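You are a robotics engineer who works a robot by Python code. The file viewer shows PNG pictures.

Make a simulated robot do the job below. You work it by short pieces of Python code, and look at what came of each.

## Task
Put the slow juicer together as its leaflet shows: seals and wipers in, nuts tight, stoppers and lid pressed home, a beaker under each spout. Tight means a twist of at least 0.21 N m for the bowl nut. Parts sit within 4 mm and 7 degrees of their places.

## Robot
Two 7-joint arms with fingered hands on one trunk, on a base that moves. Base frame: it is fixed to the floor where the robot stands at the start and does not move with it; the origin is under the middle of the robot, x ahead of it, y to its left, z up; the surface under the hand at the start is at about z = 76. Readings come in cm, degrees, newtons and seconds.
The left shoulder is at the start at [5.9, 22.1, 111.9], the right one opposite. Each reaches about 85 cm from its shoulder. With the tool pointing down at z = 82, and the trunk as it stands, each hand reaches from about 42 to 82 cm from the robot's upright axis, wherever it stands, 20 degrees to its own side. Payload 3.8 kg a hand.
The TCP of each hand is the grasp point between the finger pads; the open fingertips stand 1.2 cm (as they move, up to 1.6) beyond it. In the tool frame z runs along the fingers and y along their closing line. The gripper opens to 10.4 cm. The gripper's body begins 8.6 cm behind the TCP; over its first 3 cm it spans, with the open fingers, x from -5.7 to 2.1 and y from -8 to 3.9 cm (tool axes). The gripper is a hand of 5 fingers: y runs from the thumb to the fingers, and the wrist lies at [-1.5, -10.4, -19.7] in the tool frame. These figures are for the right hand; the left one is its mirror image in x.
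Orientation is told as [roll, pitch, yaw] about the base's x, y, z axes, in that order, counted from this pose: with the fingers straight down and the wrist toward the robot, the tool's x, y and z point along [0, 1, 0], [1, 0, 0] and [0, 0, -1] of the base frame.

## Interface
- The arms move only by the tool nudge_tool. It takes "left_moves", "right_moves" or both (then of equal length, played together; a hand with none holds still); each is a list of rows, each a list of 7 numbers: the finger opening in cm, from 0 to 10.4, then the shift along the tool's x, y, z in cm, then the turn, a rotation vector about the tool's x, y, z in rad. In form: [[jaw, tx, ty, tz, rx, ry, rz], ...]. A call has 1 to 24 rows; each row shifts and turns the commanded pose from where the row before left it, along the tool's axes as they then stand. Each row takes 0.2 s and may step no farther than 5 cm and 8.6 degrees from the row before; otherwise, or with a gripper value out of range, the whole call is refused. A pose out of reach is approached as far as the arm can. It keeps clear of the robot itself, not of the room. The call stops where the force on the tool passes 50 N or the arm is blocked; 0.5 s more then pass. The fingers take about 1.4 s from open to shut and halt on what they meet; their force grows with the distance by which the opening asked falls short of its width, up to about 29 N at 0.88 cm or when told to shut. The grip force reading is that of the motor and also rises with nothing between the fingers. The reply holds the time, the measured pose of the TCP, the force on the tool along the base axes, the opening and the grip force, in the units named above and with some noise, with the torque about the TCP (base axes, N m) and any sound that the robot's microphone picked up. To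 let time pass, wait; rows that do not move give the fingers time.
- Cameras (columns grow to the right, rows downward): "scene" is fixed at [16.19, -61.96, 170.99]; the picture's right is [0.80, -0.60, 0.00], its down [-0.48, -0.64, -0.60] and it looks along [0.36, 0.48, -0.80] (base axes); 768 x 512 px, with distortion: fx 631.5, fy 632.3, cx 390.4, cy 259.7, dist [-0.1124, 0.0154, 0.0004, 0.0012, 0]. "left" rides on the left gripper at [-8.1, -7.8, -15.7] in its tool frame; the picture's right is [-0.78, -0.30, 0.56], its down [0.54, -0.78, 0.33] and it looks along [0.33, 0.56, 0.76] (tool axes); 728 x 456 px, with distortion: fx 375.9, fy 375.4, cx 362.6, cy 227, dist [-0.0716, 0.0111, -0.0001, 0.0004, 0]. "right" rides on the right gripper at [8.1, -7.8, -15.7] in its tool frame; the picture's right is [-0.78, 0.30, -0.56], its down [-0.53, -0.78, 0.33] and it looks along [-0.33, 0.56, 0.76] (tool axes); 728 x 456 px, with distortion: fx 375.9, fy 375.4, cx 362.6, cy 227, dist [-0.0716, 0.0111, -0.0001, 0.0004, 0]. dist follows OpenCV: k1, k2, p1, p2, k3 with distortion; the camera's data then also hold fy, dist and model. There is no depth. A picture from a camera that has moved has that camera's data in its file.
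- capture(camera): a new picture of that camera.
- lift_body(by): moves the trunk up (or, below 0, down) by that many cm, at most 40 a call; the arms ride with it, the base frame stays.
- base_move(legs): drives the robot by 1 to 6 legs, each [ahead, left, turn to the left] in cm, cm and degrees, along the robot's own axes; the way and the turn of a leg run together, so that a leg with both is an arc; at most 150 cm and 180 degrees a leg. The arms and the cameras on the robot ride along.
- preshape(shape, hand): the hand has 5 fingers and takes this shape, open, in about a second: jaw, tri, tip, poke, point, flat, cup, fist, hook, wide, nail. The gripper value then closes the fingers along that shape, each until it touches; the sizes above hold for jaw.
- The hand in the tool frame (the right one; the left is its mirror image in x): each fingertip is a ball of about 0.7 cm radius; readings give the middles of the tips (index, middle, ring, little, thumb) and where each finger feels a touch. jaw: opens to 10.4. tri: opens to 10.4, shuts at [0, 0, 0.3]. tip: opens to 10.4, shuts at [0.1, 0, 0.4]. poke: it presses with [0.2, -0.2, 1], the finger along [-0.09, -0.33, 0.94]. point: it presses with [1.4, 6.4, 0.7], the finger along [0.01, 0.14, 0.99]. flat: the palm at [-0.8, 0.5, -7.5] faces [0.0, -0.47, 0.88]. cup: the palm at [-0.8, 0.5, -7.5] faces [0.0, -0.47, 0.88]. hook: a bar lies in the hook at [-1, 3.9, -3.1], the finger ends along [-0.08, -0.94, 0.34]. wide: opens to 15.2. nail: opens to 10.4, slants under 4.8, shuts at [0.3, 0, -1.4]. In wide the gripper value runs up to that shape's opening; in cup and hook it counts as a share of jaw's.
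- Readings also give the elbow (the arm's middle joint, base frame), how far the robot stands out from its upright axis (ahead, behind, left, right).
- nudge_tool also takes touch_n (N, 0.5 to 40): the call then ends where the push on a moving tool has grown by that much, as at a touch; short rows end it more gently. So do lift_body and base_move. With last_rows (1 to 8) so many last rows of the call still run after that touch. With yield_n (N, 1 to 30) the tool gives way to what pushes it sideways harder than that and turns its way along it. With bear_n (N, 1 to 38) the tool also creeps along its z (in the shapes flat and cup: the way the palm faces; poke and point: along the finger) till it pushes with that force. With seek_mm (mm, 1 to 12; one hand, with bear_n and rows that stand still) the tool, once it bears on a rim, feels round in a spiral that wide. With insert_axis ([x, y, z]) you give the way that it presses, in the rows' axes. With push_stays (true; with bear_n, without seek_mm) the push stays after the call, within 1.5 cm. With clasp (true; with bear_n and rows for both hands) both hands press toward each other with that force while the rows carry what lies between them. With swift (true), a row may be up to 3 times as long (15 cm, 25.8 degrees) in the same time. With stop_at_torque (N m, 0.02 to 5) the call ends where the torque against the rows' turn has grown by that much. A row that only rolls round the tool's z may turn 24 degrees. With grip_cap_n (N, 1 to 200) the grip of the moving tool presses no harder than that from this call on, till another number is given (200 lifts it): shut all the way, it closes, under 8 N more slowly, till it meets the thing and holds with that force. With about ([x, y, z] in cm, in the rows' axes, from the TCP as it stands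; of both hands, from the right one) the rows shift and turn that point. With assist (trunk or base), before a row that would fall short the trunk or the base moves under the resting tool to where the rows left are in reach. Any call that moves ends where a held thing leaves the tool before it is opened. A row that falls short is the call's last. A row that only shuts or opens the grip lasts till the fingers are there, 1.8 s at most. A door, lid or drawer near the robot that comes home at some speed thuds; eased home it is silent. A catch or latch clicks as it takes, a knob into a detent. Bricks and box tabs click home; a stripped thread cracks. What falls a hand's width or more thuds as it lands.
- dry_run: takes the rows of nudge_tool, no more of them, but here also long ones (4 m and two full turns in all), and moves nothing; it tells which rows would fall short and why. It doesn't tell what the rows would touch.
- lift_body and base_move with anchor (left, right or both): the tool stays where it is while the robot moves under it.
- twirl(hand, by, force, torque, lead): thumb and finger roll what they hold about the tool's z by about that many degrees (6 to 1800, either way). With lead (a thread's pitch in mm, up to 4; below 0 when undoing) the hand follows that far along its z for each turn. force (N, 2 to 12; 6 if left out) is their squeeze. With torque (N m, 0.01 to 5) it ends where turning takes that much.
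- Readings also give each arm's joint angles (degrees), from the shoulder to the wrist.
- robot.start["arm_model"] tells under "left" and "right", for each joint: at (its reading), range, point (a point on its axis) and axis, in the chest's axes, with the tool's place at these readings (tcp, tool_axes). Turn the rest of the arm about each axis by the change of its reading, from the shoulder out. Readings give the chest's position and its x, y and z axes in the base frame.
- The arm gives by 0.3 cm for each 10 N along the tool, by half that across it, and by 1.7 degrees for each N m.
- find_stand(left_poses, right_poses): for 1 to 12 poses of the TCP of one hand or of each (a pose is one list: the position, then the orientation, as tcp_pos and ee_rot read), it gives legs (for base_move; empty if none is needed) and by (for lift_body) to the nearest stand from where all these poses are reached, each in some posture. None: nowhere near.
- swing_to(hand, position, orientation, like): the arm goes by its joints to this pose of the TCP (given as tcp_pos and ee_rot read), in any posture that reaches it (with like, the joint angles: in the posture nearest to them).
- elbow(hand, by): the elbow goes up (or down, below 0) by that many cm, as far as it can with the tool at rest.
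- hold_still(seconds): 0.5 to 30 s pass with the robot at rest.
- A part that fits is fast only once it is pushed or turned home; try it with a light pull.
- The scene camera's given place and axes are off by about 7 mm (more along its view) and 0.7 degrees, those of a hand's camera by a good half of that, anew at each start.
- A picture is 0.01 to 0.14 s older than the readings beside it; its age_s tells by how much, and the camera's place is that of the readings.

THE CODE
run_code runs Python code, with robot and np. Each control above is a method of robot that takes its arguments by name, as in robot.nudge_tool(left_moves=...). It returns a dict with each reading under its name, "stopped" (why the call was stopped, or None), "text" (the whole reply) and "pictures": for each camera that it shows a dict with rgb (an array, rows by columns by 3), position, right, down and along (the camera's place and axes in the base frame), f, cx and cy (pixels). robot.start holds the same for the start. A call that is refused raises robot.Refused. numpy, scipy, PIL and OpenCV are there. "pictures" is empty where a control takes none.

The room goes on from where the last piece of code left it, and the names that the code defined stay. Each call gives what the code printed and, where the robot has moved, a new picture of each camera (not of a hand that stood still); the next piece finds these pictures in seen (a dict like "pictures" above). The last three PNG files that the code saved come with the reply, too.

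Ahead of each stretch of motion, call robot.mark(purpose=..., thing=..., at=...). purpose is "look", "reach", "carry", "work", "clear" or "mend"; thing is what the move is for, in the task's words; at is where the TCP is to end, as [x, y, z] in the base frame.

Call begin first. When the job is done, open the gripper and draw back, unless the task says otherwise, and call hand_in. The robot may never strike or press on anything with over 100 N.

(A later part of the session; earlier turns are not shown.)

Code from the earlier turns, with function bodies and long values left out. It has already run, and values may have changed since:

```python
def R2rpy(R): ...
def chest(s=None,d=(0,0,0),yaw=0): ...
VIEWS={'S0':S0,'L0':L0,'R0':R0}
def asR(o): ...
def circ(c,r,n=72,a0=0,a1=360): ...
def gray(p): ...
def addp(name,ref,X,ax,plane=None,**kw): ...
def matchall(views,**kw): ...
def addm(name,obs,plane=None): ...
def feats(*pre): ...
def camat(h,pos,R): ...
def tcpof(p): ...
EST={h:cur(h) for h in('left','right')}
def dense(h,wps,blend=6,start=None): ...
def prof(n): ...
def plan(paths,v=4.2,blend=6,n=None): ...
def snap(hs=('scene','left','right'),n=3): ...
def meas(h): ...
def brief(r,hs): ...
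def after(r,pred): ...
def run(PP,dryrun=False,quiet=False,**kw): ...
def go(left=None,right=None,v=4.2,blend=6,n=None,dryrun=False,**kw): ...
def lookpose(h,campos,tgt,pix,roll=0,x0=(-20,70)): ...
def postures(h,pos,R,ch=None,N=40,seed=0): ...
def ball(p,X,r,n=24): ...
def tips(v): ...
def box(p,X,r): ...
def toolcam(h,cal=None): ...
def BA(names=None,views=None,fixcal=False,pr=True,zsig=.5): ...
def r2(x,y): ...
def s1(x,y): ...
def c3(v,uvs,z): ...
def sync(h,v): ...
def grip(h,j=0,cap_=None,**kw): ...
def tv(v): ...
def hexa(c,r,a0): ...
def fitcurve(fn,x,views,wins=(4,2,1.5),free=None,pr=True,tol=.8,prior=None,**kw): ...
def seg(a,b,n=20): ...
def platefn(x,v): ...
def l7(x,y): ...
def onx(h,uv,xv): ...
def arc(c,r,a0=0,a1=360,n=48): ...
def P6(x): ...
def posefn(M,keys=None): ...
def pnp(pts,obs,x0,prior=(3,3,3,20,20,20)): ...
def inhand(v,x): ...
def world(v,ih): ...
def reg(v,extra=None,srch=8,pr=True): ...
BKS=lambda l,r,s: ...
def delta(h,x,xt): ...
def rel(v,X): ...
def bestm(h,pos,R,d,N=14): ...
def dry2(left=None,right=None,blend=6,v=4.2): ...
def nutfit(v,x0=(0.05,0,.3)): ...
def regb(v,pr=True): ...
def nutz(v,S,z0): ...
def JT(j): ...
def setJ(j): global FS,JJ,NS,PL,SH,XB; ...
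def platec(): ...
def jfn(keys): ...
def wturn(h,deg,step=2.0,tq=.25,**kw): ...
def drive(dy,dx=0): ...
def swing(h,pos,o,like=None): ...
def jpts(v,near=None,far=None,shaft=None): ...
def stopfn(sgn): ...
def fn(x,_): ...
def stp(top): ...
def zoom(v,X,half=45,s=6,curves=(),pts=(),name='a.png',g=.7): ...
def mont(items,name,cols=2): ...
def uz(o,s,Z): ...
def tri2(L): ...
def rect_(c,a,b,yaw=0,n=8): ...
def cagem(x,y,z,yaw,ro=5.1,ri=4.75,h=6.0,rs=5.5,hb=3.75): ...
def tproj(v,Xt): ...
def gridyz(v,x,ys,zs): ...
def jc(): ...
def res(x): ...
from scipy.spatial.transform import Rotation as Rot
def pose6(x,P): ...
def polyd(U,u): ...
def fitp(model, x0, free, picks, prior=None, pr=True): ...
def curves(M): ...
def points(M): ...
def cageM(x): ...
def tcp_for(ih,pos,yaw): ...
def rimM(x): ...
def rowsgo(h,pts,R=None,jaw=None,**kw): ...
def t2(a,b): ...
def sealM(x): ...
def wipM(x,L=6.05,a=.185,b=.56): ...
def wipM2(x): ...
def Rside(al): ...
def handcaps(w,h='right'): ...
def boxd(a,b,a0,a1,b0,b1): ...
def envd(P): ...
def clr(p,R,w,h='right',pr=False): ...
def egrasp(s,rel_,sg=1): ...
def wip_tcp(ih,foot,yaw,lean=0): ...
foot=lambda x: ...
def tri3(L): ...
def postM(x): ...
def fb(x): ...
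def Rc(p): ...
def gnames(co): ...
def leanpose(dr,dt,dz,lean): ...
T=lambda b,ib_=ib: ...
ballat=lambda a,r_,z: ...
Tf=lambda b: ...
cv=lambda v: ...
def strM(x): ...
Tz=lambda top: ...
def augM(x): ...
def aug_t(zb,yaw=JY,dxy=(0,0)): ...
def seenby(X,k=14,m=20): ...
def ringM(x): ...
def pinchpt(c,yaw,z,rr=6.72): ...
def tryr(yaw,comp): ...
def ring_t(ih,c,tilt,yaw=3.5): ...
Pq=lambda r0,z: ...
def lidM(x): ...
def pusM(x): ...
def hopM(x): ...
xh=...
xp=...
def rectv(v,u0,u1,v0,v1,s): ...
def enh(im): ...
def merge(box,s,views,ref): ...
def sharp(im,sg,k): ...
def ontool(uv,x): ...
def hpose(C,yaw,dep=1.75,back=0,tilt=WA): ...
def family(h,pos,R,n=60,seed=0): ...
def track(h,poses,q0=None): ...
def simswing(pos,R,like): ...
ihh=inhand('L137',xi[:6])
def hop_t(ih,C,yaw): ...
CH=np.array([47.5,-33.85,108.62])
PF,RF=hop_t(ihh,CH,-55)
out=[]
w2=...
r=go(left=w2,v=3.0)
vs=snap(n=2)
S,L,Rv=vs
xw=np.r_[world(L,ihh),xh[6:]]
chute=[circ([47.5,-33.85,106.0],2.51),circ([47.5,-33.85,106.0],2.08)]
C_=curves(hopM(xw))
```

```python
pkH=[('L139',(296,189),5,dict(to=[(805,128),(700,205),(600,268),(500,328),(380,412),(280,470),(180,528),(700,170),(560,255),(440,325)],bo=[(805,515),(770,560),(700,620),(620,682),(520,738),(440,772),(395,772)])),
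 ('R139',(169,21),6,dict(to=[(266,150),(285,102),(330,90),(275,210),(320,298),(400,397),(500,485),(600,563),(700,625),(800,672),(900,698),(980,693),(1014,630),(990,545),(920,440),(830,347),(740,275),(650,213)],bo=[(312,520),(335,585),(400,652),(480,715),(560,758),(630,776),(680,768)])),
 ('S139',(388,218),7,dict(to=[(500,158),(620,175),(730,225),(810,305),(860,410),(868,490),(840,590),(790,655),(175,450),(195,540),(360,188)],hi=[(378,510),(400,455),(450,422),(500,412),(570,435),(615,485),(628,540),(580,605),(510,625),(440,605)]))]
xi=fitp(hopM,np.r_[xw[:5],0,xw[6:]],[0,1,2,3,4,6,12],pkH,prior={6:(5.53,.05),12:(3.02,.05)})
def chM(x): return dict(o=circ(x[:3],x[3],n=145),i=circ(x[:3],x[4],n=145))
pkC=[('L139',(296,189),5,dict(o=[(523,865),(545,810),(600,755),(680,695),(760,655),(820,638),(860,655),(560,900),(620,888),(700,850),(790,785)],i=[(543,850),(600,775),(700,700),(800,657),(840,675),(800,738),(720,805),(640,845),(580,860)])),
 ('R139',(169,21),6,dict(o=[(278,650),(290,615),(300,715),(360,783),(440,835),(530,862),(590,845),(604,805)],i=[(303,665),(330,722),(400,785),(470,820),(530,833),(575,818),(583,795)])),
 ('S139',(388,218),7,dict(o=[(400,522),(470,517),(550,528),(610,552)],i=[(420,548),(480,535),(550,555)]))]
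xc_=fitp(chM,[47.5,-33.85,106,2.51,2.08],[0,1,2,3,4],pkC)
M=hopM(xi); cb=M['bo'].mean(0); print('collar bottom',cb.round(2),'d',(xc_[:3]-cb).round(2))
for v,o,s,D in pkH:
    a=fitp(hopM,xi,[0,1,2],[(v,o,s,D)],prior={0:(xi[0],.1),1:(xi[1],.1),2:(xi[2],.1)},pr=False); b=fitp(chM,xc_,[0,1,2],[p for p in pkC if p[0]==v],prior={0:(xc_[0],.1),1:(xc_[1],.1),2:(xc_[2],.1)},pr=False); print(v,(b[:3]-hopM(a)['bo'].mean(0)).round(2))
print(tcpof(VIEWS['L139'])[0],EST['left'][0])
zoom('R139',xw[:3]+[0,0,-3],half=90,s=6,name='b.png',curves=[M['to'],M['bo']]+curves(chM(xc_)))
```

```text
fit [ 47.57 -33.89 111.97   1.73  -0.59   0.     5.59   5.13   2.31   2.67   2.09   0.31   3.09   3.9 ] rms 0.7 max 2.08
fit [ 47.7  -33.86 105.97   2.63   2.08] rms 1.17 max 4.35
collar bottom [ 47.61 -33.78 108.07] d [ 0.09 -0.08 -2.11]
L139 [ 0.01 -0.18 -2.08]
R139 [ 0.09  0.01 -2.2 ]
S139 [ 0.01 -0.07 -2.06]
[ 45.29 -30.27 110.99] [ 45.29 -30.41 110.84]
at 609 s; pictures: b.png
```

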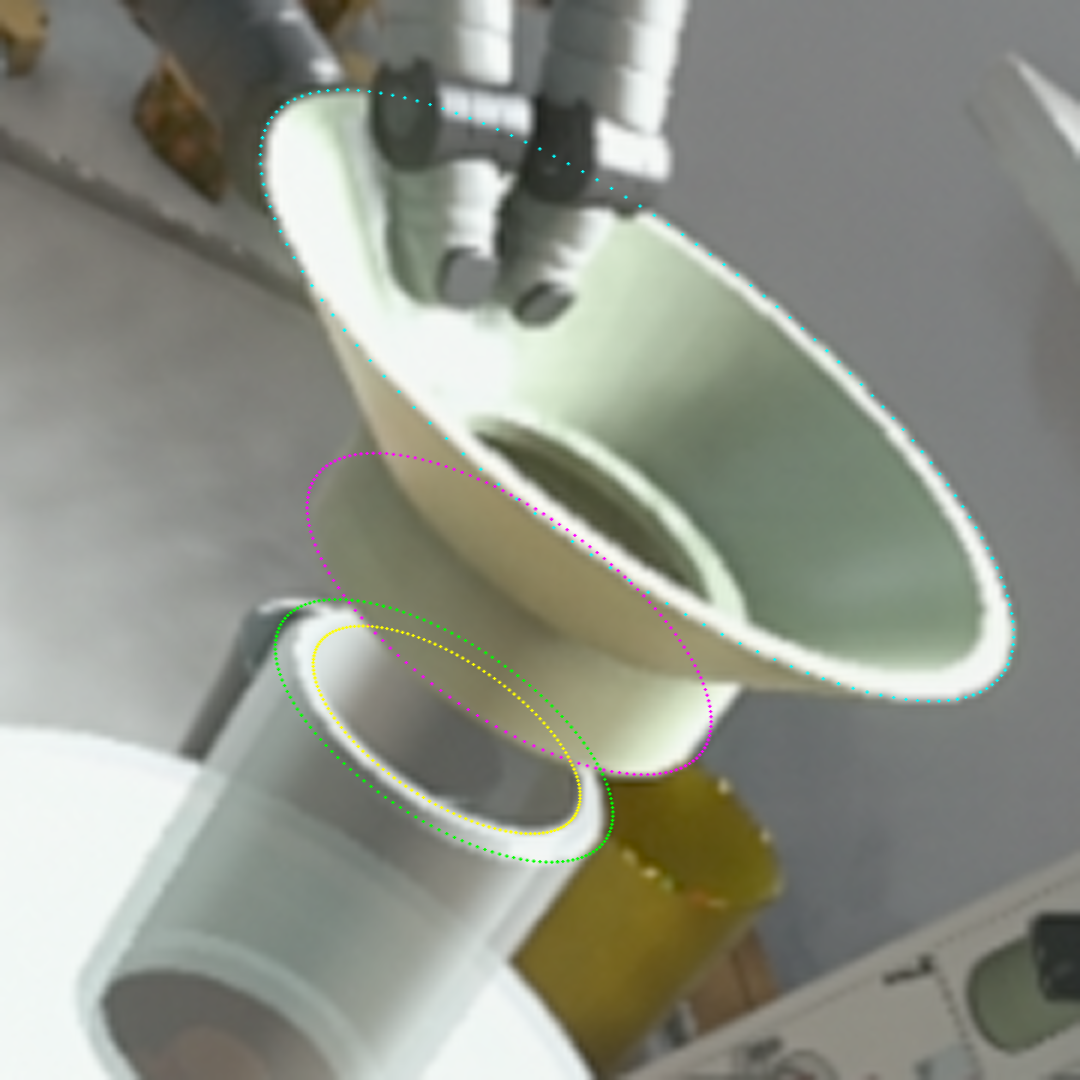

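```python
p0_,R0_=EST['left']; pv=tcpof(VIEWS['L139'])[0]
Rc_=Rot.from_euler('xyz',[-1.73,0.59,0],degrees=True).as_matrix()
cbe=cb+(p0_-pv)
p1=cbe+Rc_@(p0_-cbe)+[0.04,-0.08,0]; R1=Rc_@R0_
robot.mark(purpose='carry',thing='hopper',at=[float(v) for v in p1+[0,0,-3.4]])
r=rowsgo('left',[(p1+[0,0,-d],R1) for d in (.5,1.0,1.5,1.9,2.3,2.7,3.0,3.25,3.45)],touch_n=2.5); print(r.get('left_touch'))
vs=snap(n=2); S,L,Rv=vs
xf=np.r_[47.62,-33.86,108.6,0,0,0,xi[6:]]; C_=curves(hopM(xf))
print(zoom(L,xf[:3]+[0,0,-3],half=110,s=5,name='a.png',curves=[C_[0],C_[5]]))
print(zoom(Rv,xf[:3]+[0,0,-3],half=90,s=6,name='b.png',curves=[C_[0],C_[5]]))
print(zoom(S,xf[:3]+[0,0,-2],half=70,s=7,name='c.png',curves=[C_[0],C_[3]],g=1.3))
```

```text
left tcp [45.26, -30.32, 107.63] [-1.9, -57.9, -53.4] F [-0.5, 0.8, 1.6] T [-0.01, -0.01, 0.01] open 0.0 grip 9.5 q [62.6, 16.4, -67.3, 115.7, -3.0, -35.2, 57.6] est [ 45.32 -30.28 107.48] [ -1.95 -57.93 -53.26]
  > left_touch: [[-0.82, 0.14, 0.32], [0.97, 0.3, 0.32], -, -, [0.17, -0.07, 0.27]]
  > left joints allow a turn about the tool's z of: [200.0, -60.0]
  > stops so far: 1
  > stopped in row 9 (left hand): the force on the tool changed by as much as was asked; the commanded pose now lies on the row's line, as far along as the tool got
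[[-0.82, 0.14, 0.32], [0.97, 0.3, 0.32], None, None, [0.17, -0.07, 0.27]]
views ['S140', 'L140', 'R140']
(297, 186)
(150, 54)
(387, 235)
at 611 s; pictures: scene, left, a.png, b.png, c.png
```

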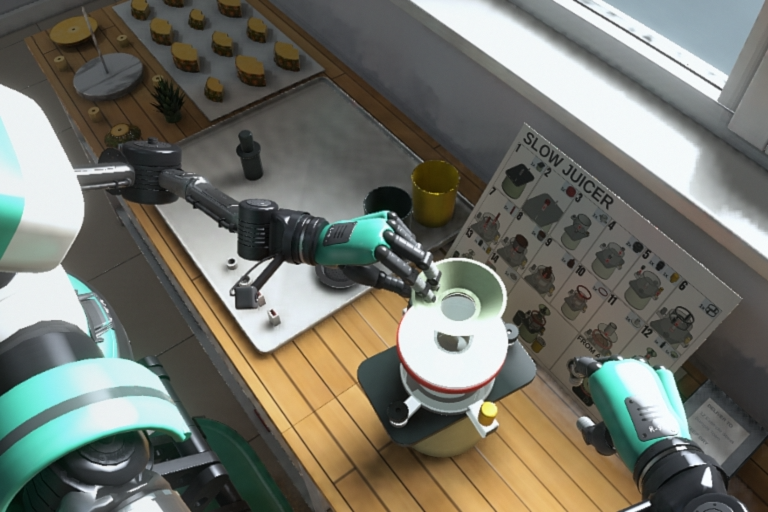

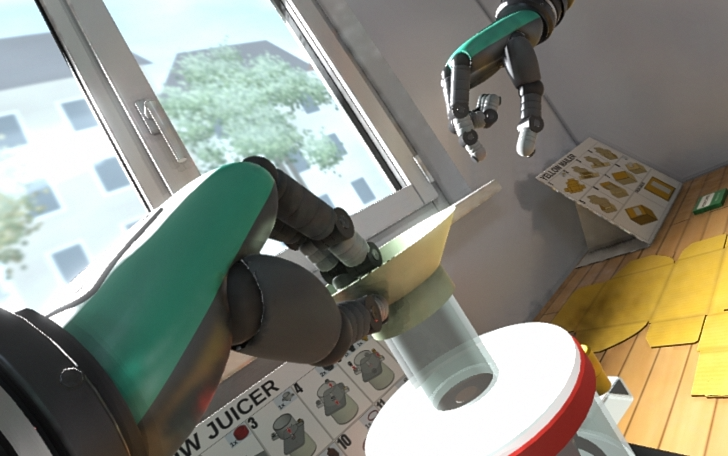

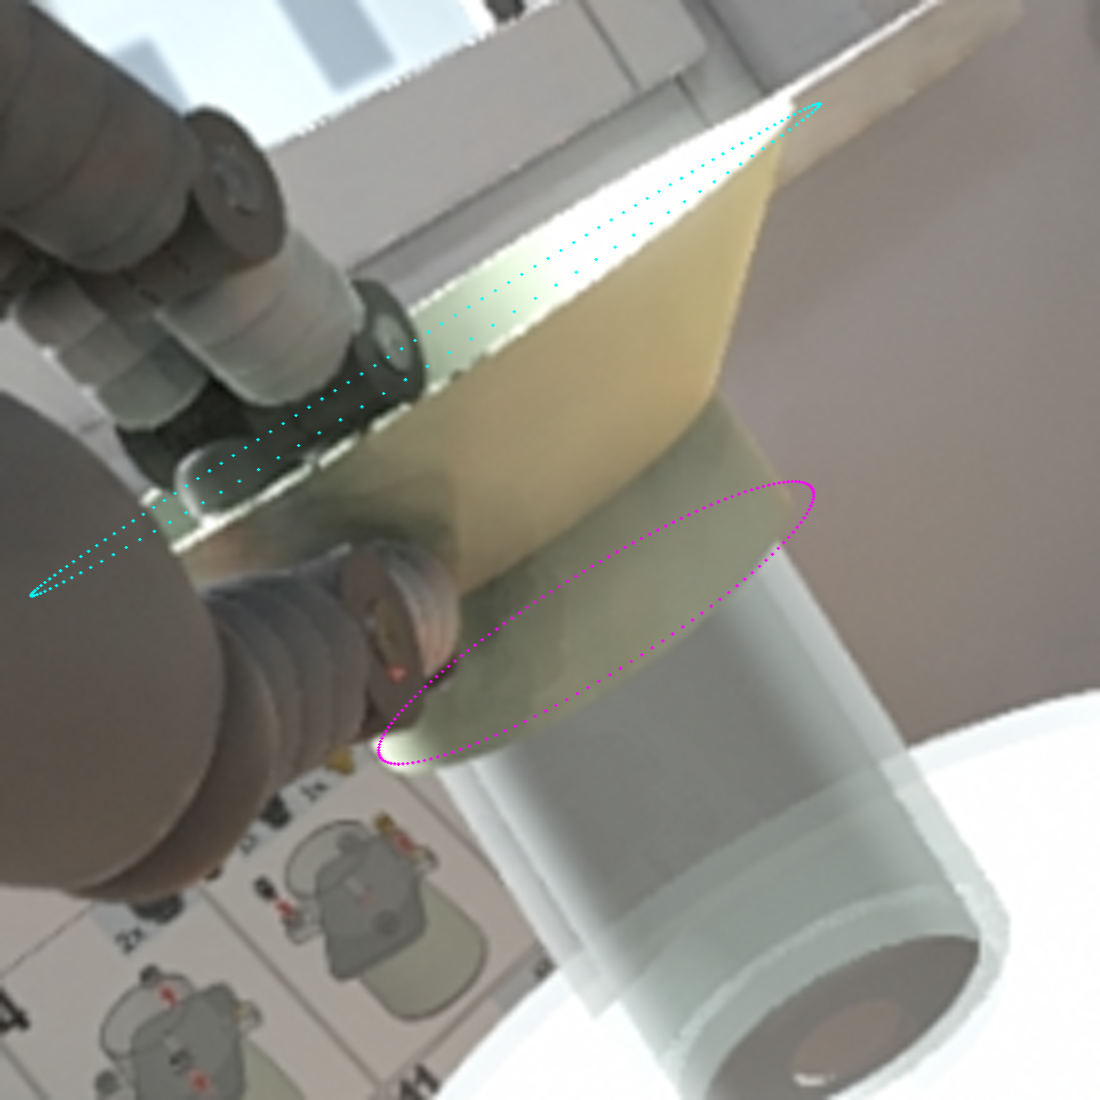

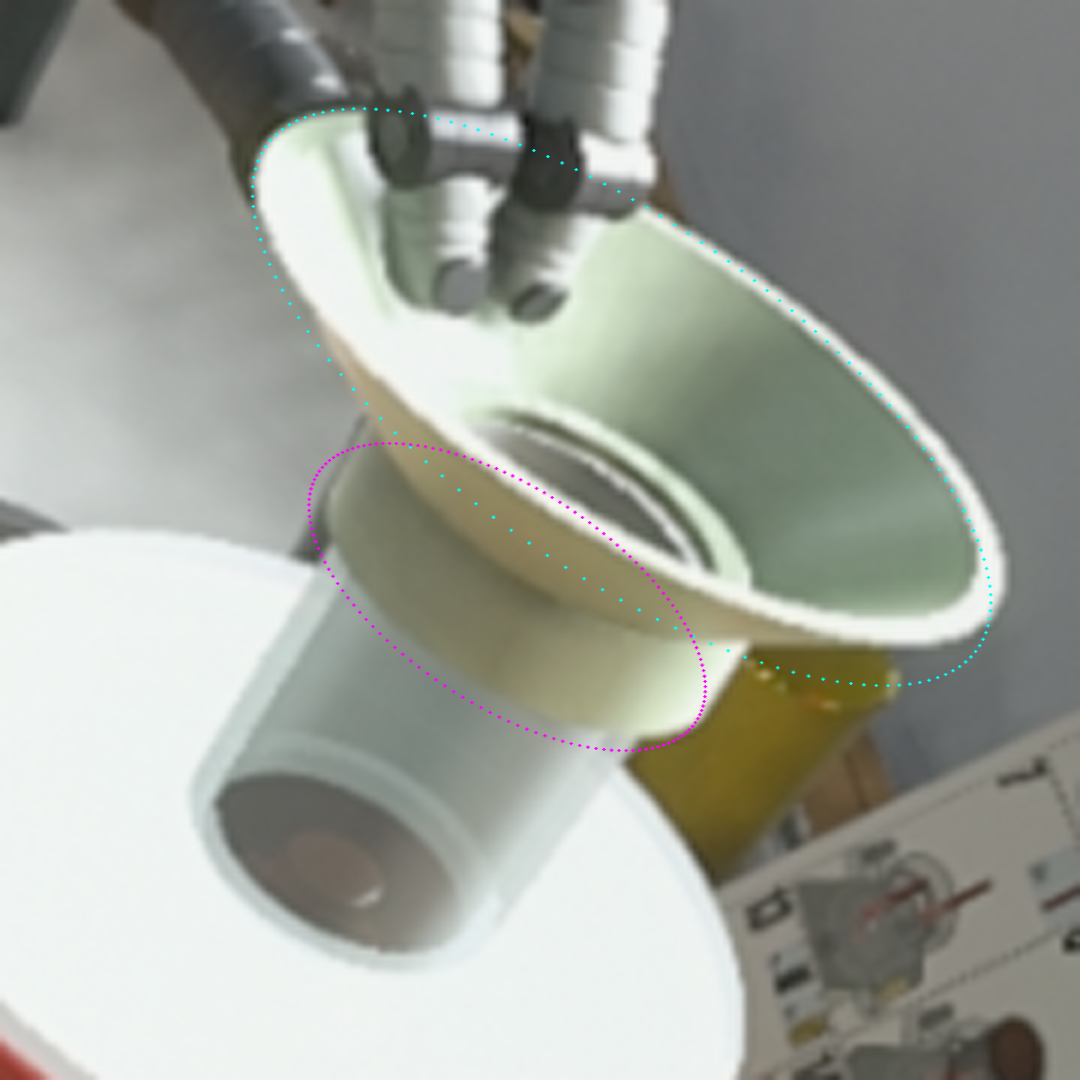

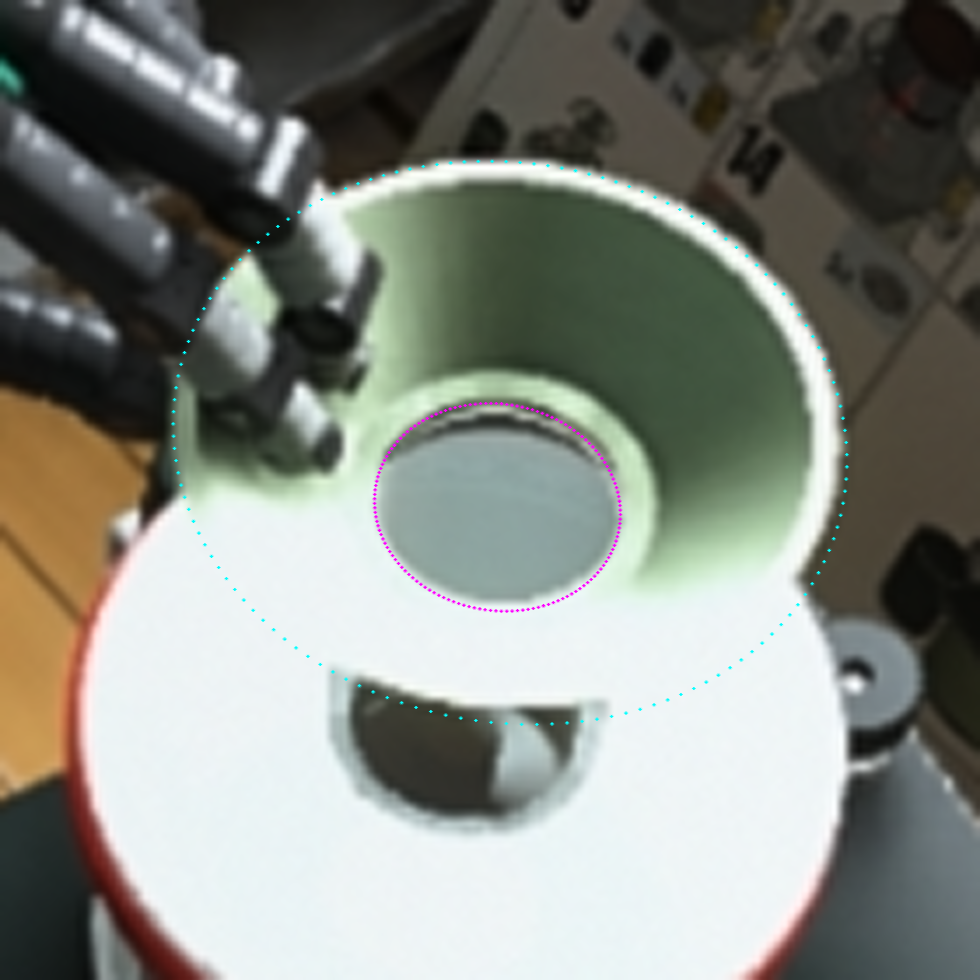

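```python
print(xp)
ch=chest()
for yw in (-20,-35,-50,-65):
    for z in (119,109):
        L_=postures('left',[47.6,-33.85,z],yw,ch,N=25); print(yw,z,[(round(t[0]),t[1].round(0).astype(int).tolist()) for t in L_[:2]])
    L_=postures('left',[50.05,29,85.7],yw,ch,N=25); print(yw,'pick',[(round(t[0]),t[1].round(0).astype(int).tolist()) for t in L_[:2]])
```

```text
[50.58 28.95 87.4   0.    0.    0.    1.35  1.1   0.4   4.07  2.45  0.44  2.16 10.91  1.17]
-20 119 []
-20 109 [(7, [123, -16, -90, 63, -99, 76, -117]), (5, [110, -18, -75, 63, -118, 87, -121])]
-20 pick [(37, [66, 86, -70, 107, 84, -42, 1]), (37, [15, 77, -12, 107, 76, -52, -1])]
-35 119 [(6, [136, -17, -92, 50, -75, 72, -144]), (6, [137, -17, -94, 50, -73, 71, -144])]
-35 109 [(11, [118, -12, -86, 66, -99, 72, -133]), (11, [129, -12, -98, 66, -84, 63, -132])]
-35 pick [(43, [66, 84, -69, 101, 100, -45, -26]), (43, [20, 73, -14, 101, 88, -57, -25])]
-50 119 [(8, [130, -15, -85, 49, -76, 71, -160]), (8, [130, -15, -84, 49, -77, 72, -160])]
-50 109 [(14, [121, -9, -91, 65, -85, 62, -151]), (13, [113, -10, -81, 65, -97, 69, -151])]
-50 pick [(47, [27, 67, -15, 93, 94, -68, -45]), (37, [104, 80, -110, 93, -61, 49, 128])]
-65 119 [(3, [115, -20, -58, 44, 81, -82, 1]), (3, [115, -20, -58, 44, 81, -82, 1])]
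-65 109 [(3, [91, -20, -48, 62, 55, -86, 3]), (3, [91, -20, -48, 62, 55, -86, 3])]
-65 pick [(47, [96, 76, -100, 85, -54, 59, 111]), (33, [33, 59, -14, 85, -87, 82, 119])]
at 611 s; pictures: none, as the robot has not moved
```

```python
for yw in (-35,-50):
    r=robot.find_stand(left_poses=[[50.05,29,85.7,0,0,yw],[47.6,-33.85,119,0,0,yw],[47.6,-33.85,109,0,0,yw]]); print(yw,r['text'] if isinstance(r,dict) else r)
def Rhs(h,head,tilt):
    "closing line level; fingers lean by tilt from straight down toward heading head; index side up"
    a=np.radians(head); t=np.radians(tilt); f=np.array([np.cos(a),np.sin(a),0]); z=f*np.sin(t)-np.array([0,0,np.cos(t)])
    y=np.array([-f[1],f[0],0])*(1 if h=='left' else -1); return np.c_[np.cross(y,z),y,z]
print(Rhs('left',-90,0).round(2),asR(0).round(2))
for tilt in (60,75,90):
  for head in (-60,-75,-90):
    R__=Rhs('left',head,tilt); print('tilt',tilt,'head',head)
    for nm,p_ in (('hover',[47.6,-33.85,119]),('final',[47.6,-33.85,109])):
        L_=[t for t in postures('left',p_,R__,ch,N=16) if t[1][5]<0]; print('   ',nm,[(round(t[0]),t[1].round(0).astype(int).tolist()) for t in L_[:1]])
  for head in (-30,-50,-70):
    L_=[t for t in postures('left',[50.05,29,85.5],Rhs('left',head,tilt),ch,N=16) if t[1][5]<0]; print('   pick',head,[(round(t[0]),t[1].round(0).astype(int).tolist()) for t in L_[:2]])
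```

```text
-35 legs: [[-7.5, -7.5, 0.0], [0.0, 0.0, -30.0]]
by: 0.0
-50 legs: [[-7.5, -7.5, 0.0], [0.0, 0.0, -30.0]]
by: 0.0
[[-0.  1.  0.]
 [ 1.  0. -0.]
 [-0.  0. -1.]] [[ 0.  1.  0.]
 [ 1.  0.  0.]
 [ 0.  0. -1.]]
tilt 60 head -60
    hover [(18, [120, -3, -84, 94, 46, -82, 154])]
    final [(13, [74, -10, -68, 99, 3, -93, 131])]
tilt 60 head -75
    hover [(26, [109, 3, -76, 98, 43, -72, 137])]
    final [(25, [102, 5, -87, 103, 31, -68, 147])]
tilt 60 head -90
    hover [(30, [99, 7, -68, 97, 49, -61, 116])]
    final [(33, [92, 10, -78, 102, 37, -54, 124])]
   pick -30 [(21, [-11, 12, 23, 123, 21, -42, 69]), (20, [-27, 110, -13, 123, -26, -51, -152])]
   pick -50 [(31, [-11, 105, -27, 113, -63, -28, -132]), (31, [-9, 23, 28, 113, 60, -45, 38])]
   pick -70 [(46, [2, 27, 30, 98, 81, -64, 12]), (38, [-25, 104, -12, 98, -126, -29, -78])]
tilt 75 head -60
    hover [(3, [63, -20, -54, 101, -15, -87, 121])]
    final [(8, [46, -15, -60, 104, -26, -76, 123])]
tilt 75 head -75
    hover [(25, [96, 5, -73, 105, 22, -68, 147])]
    final [(15, [48, -8, -55, 107, -6, -64, 113])]
tilt 75 head -90
    hover [(32, [88, 9, -66, 103, 34, -52, 127])]
    final [(36, [81, 13, -76, 105, 19, -44, 136])]
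   pick -30 [(26, [-11, 4, 26, 118, 43, -27, 50]), (26, [39, 89, -77, 118, -48, -50, -146])]
   pick -50 [(37, [-16, 94, -23, 107, -86, -36, -111]), (35, [-5, 12, 33, 107, 79, -45, 19])]
   pick -70 [(43, [6, 20, 34, 90, 91, -67, 6]), (35, [13, 12, 42, 90, 81, -77, 5])]
tilt 90 head -60
    hover [(10, [62, -13, -61, 104, -23, -76, 140])]
    final [(14, [45, -9, -65, 103, -37, -64, 143])]
tilt 90 head -75
    hover [(18, [63, -5, -57, 107, -6, -61, 134])]
    final [(8, [28, -15, -48, 107, -17, -43, 107])]
tilt 90 head -90
    hover [(21, [61, -2, -50, 105, 17, -47, 115])]
    final [(14, [35, -9, -44, 104, 16, -39, 90])]
   pick -30 [(35, [35, 82, -79, 109, -65, -60, -127]), (34, [-17, 69, -17, 110, -74, -46, -134])]
   pick -50 [(46, [46, 84, -88, 98, -95, -49, -97]), (46, [-16, 75, -17, 98, -110, -37, -93])]
   pick -70 [(38, [10, 15, 38, 81, 100, -72, 1]), (19, [32, -2, 66, 81, 68, -96, -1])]
at 611 s; pictures: scene
```

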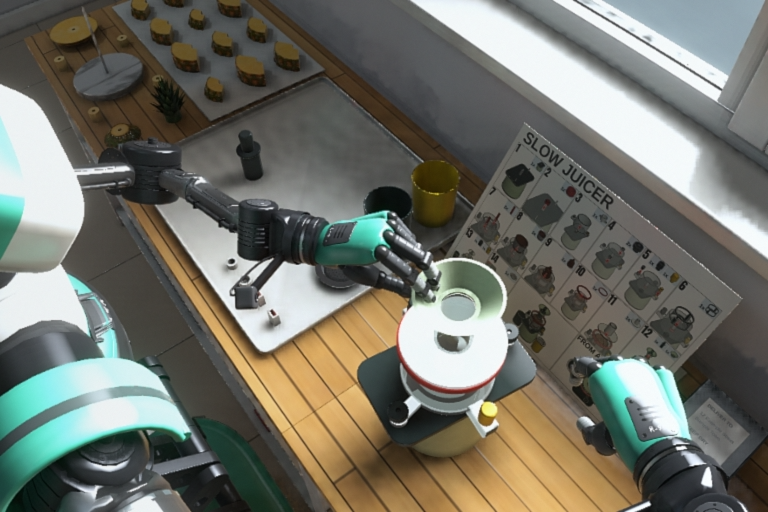

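```python
for tilt in (20,30,40):
  for head in (-90,-105,-120):
    R__=Rhs('left',head,tilt); s_=f'tilt {tilt} head {head}'
    for nm,p_ in (('hover',[47.6,-33.85,118.5]),('final',[47.6,-33.85,109])):
        L_=[t for t in postures('left',p_,R__,ch,N=16) if t[1][5]<0]; s_+=f' | {nm} '+str([(round(t[0]),t[1].round(0).astype(int).tolist()) for t in L_[:1]])
    print(s_)
  for head in (-90,-110):
    L_=[t for t in postures('left',[50.05,29,85.5],Rhs('left',head,tilt),ch,N=16) if t[1][5]<0]; print('   pick',head,[(round(t[0]),t[1].round(0).astype(int).tolist()) for t in L_[:3]])
```

```text
tilt 20 head -90 | hover [(11, [126, -12, -80, 65, 79, -81, 87])] | final [(14, [112, -9, -81, 76, 65, -80, 94])]
tilt 20 head -105 | hover [(8, [106, -15, -55, 65, 57, -89, 65])] | final [(3, [80, -20, -47, 77, 30, -94, 59])]
tilt 20 head -120 | hover [(4, [99, -19, -43, 62, 53, -90, 44])] | final [(13, [91, -10, -58, 74, 57, -81, 51])]
   pick -90 [(40, [-17, 102, 1, 104, 110, -23, 11]), (40, [9, 46, 14, 104, 64, -72, 8]), (22, [21, 18, 28, 104, 42, -93, -8])]
   pick -110 [(31, [20, 42, 13, 92, 72, -84, -17]), (28, [21, 39, 14, 92, 69, -87, -18]), (20, [25, 29, 21, 92, 59, -95, -22])]
tilt 30 head -90 | hover [(18, [120, -5, -77, 75, 73, -76, 95])] | final [(20, [108, -3, -80, 85, 60, -74, 102])]
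tilt 30 head -105 | hover [(17, [107, -6, -62, 73, 66, -78, 74])] | final [(19, [93, -4, -65, 83, 55, -76, 76])]
tilt 30 head -120 | hover [(22, [132, -1, -97, 67, 120, -50, 49])] | final [(24, [105, 1, -78, 77, 82, -58, 59])]
   pick -90 [(41, [10, 42, 18, 99, 72, -74, 4]), (19, [24, 17, 33, 99, 48, -96, -9]), (19, [-26, 125, -12, 99, -145, -23, -72])]
   pick -110 [(31, [23, 45, 10, 84, 83, -84, -17]), (27, [24, 41, 13, 84, 78, -88, -18]), (19, [27, 32, 21, 84, 67, -96, -20])]
tilt 40 head -90 | hover [(23, [114, 0, -73, 84, 66, -71, 102])] | final [(26, [104, 3, -79, 92, 54, -67, 109])]
tilt 40 head -105 | hover [(21, [102, -2, -61, 80, 66, -71, 79])] | final [(25, [91, 2, -67, 88, 58, -65, 82])]
tilt 40 head -120 | hover [(25, [112, 2, -74, 71, 96, -57, 57])] | final [(24, [90, 1, -64, 80, 73, -61, 58])]
   pick -90 [(39, [12, 39, 21, 92, 79, -76, 0]), (19, [24, 18, 35, 92, 56, -96, -8]), (18, [-31, 120, -8, 92, -146, -33, -68])]
   pick -110 [(32, [26, 49, 3, 75, 95, -83, -19]), (23, [28, 39, 13, 75, 83, -92, -19]), (17, [31, 32, 21, 75, 73, -98, -20])]
at 611 s; pictures: none, as the robot has not moved
```

```python
RP=Rhs('left',-90,32); print(R2rpy(RP))
PK=np.array([50.3,29.0,85.7]); Gp=PK-RP[:,2]*.35; Pp=Gp-RP[:,2]*5
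p0_,R0_=EST['left']; f_=np.array([np.cos(np.radians(-55)),np.sin(np.radians(-55)),0]); u_=-f_*np.sin(np.radians(48))+np.array([0,0,np.cos(np.radians(48))])
from scipy.spatial.transform import Slerp
def Rmix(Ra,Rb,k): return Slerp([0,1],Rot.from_matrix([asR(Ra),asR(Rb)]))(k).as_matrix()
wp=[(p0_+u_*3.5,R0_,2.2),(np.array([44,-17,111.]),Rmix(R0_,RP,.2),3.),(np.array([50,18,100.]),Rmix(R0_,RP,.85),4.6),(Pp+[0,.5,3],RP,4.6),(Pp,RP,4.6)]
dry2(left=wp,blend=3)
PP=plan({'left':wp},2.,3)['left']; TT=track('left',[(a,b) for a,b,c in PP]); print([t[0].round(0).astype(int).tolist() for t in TT[::5]],TT[-1][0].round())
```

```text
[-32.   0.   0.]
19 ['every row is in reach']
[[63, 17, -67, 117, -2, -36, 58], [65, 32, -61, 131, 12, -45, 60], [64, 50, -53, 139, 29, -44, 64], [62, 70, -49, 139, 47, -36, 63], [62, 85, -51, 133, 73, -29, 48], [61, 91, -52, 122, 99, -33, 28], [59, 94, -55, 109, 116, -37, 10], [57, 92, -58, 95, 125, -42, -3]] [ 55.  91. -60.  95. 126. -40.  -5.]
at 611 s; pictures: scene
```

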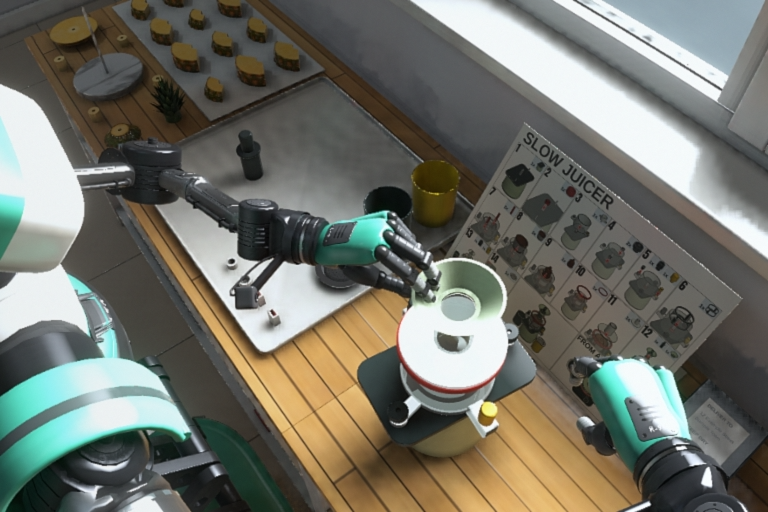

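```python
robot.mark(purpose='clear',thing='hopper',at=[float(v) for v in p0_+u_*3.5])
r=rowsgo('left',[(p0_+[0,0,.1],R0_,2.2)])
r=rowsgo('left',[p0_+[0,0,.1]+u_*d for d in (.8,2.,3.6)])
robot.mark(purpose='reach',thing='pusher',at=[float(v) for v in Gp])
wp=[(np.array([46.5,-17,111.]),Rmix(R0_,RP,.25),3.),(np.array([51,16,101.]),Rmix(R0_,RP,.85),4.6),(Pp+[0,.5,3],RP,4.6),(Pp,RP,4.6)]
go(left=wp,blend=4)
vs=snap(); S,L,Rv=vs
xf=np.r_[47.62,-33.86,108.6,0,0,0,xi[6:]]; C_=curves(hopM(xf))
print(zoom(Rv,xf[:3]+[0,0,-3],half=90,s=6,name='b.png',curves=[C_[0],C_[5]]))
print(zoom(L,[50.3,29,82.5],half=90,s=6,name='a.png',g=.55))
print(zoom(S,[50.3,29,82.5],half=35,s=14,name='c.png',g=.55))
```

```text
left tcp [45.43, -30.34, 107.57] [-1.9, -57.9, -53.3] F [-1.7, 0.5, 0.1] T [0.01, 0.02, 0.02] open 2.13 grip 0.0 q [62.7, 16.4, -67.3, 115.7, -2.8, -35.3, 57.5] est [ 45.34 -30.31 107.57] [ -1.95 -57.93 -53.26]
  > left joints allow a turn about the tool's z of: [200.0, -60.0]
  > stops so far: 1
left tcp [43.89, -28.25, 109.99] [-1.9, -57.9, -53.3] F [-0.1, 0.0, -0.3] T [-0.01, 0.01, 0.01] open 2.18 grip 0.0 q [64.8, 20.1, -65.7, 122.1, 1.7, -39.1, 56.9] est [ 43.83 -28.12 109.99] [ -1.94 -57.93 -53.24]
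  > left joints allow a turn about the tool's z of: [200.0, -70.0]
  > stops so far: 1
left tcp [50.42, 32.02, 90.23] [-32.1, 0.1, -0.1] F [0.2, -0.2, 0.5] T [0.02, 0.01, 0.01] open 4.37 grip 0.0 q [50.3, 90.8, -54.3, 94.4, 125.9, -40.6, -5.5] est [50.33 31.89 90.22] [-32.03   0.05  -0.02]
  > left joints allow a turn about the tool's z of: [90.0, -160.0]
  > stops so far: 1
views ['S141', 'L141', 'R141']
(150, 54)
(324, 238)
(214, 116)
at 618 s; pictures: scene, left, b.png, a.png, c.png
```

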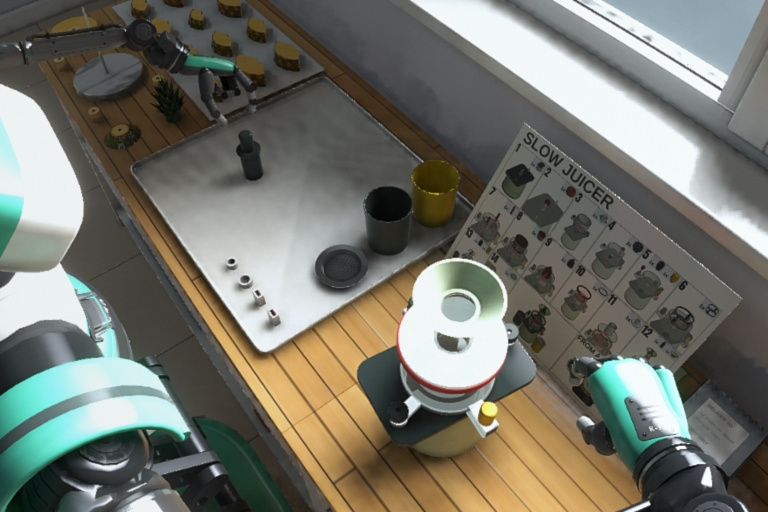

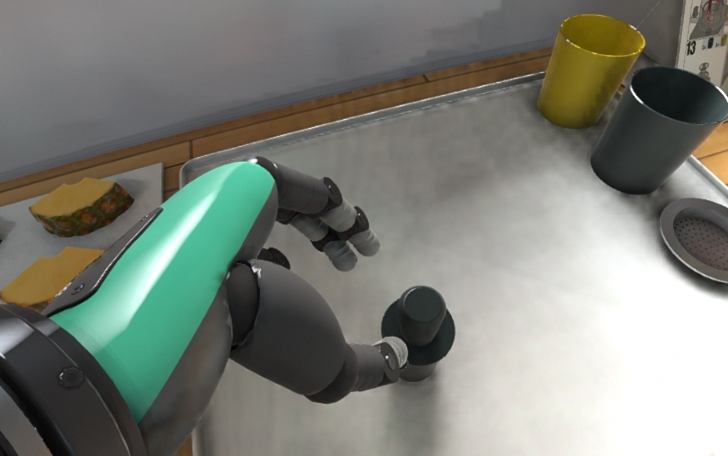

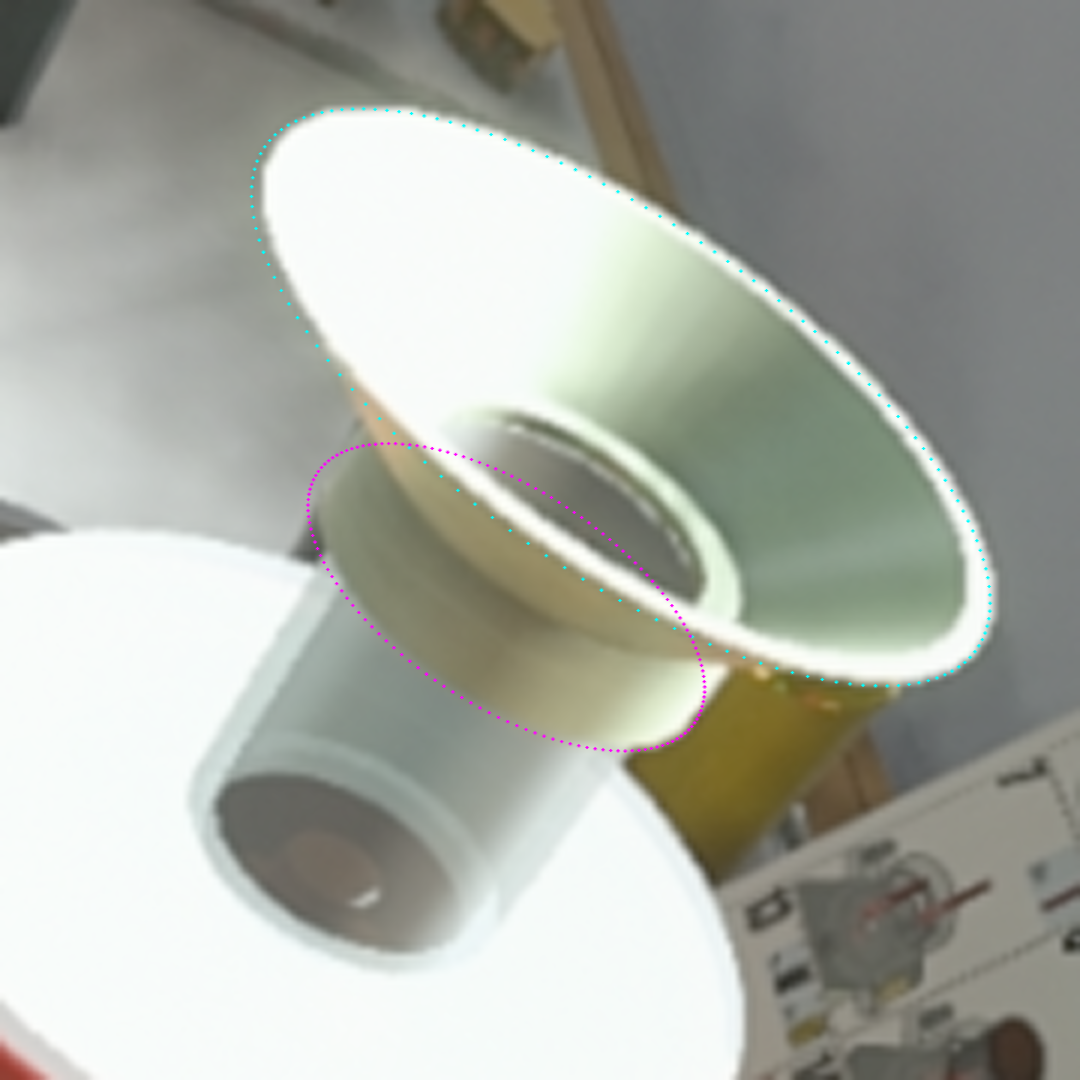

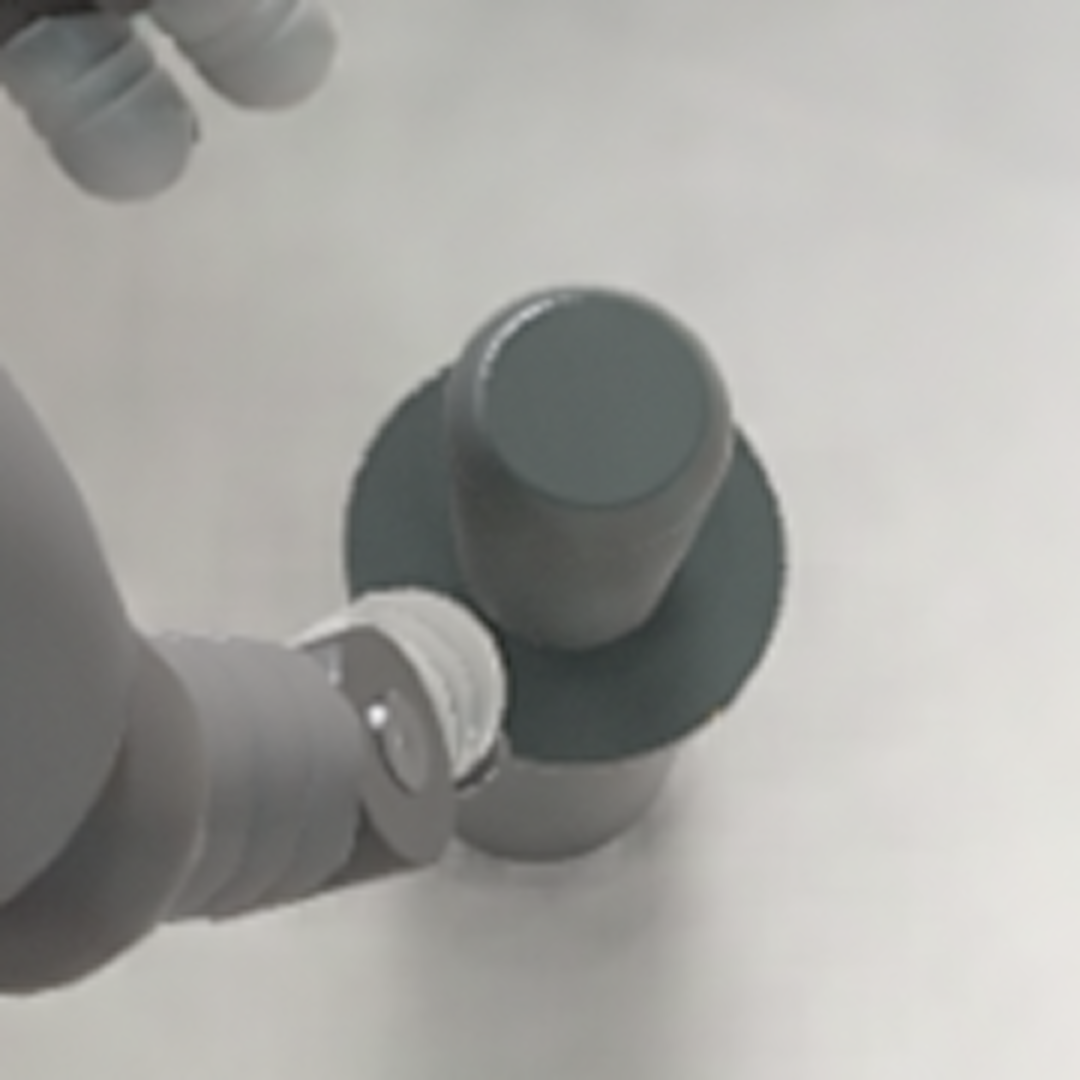

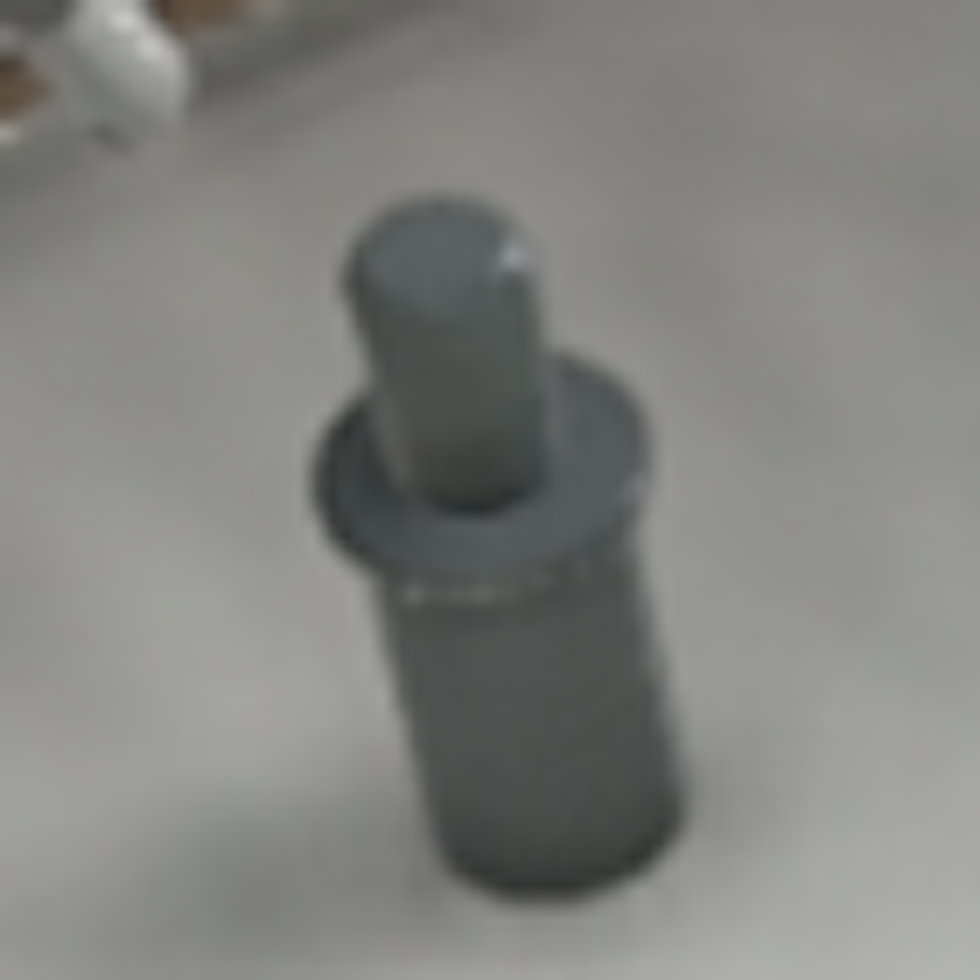

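```python
pk=[('L141',(324,238),6,dict(kt=[(485,405),(515,335),(595,296),(675,325),(710,400),(680,472),(600,506),(520,475)],kc=[(447,400),(475,330),(580,286),(680,315),(732,410)],kb=[(480,600),(520,638),(580,651),(640,625)],
   ft=[(345,540),(370,445),(430,378),(750,445),(787,550),(765,655),(700,730),(600,764),(520,758)],bo=[(470,845),(540,861),(610,842),(655,800)])),
  ('S141',(214,116),14,dict(kt=[(440,197),(365,260),(430,315)],ft=[(312,480),(345,410),(580,360),(650,440),(400,578),(490,590),(590,555)],bo=[(445,865),(490,895),(550,905),(630,882),(685,820)],kb=[(470,517)]))]
xp=fitp(pusM,np.r_[50.2,29,87.5,xp[3:12],1.87,11,1.17],[0,1,2,6,7,9,10,12,13,14],pk)
print(xp[2]-xp[13], rel('L141',xp[:3]))
zoom('L141',[50.3,29,82.5],half=90,s=6,name='a.png',g=.55,curves=curves(pusM(xp)))
zoom('S141',[50.3,29,82.5],half=35,s=14,name='c.png',g=.55,curves=curves(pusM(xp)))
```

```text
fit [49.98 28.93 87.59  0.    0.    0.    1.39  1.07  0.4   4.09  2.44  0.44  2.01 10.81  1.2 ] rms 0.4 max 1.43
76.77548155658425 [49.94 28.86 87.62]
at 618 s; pictures: a.png, c.png
```

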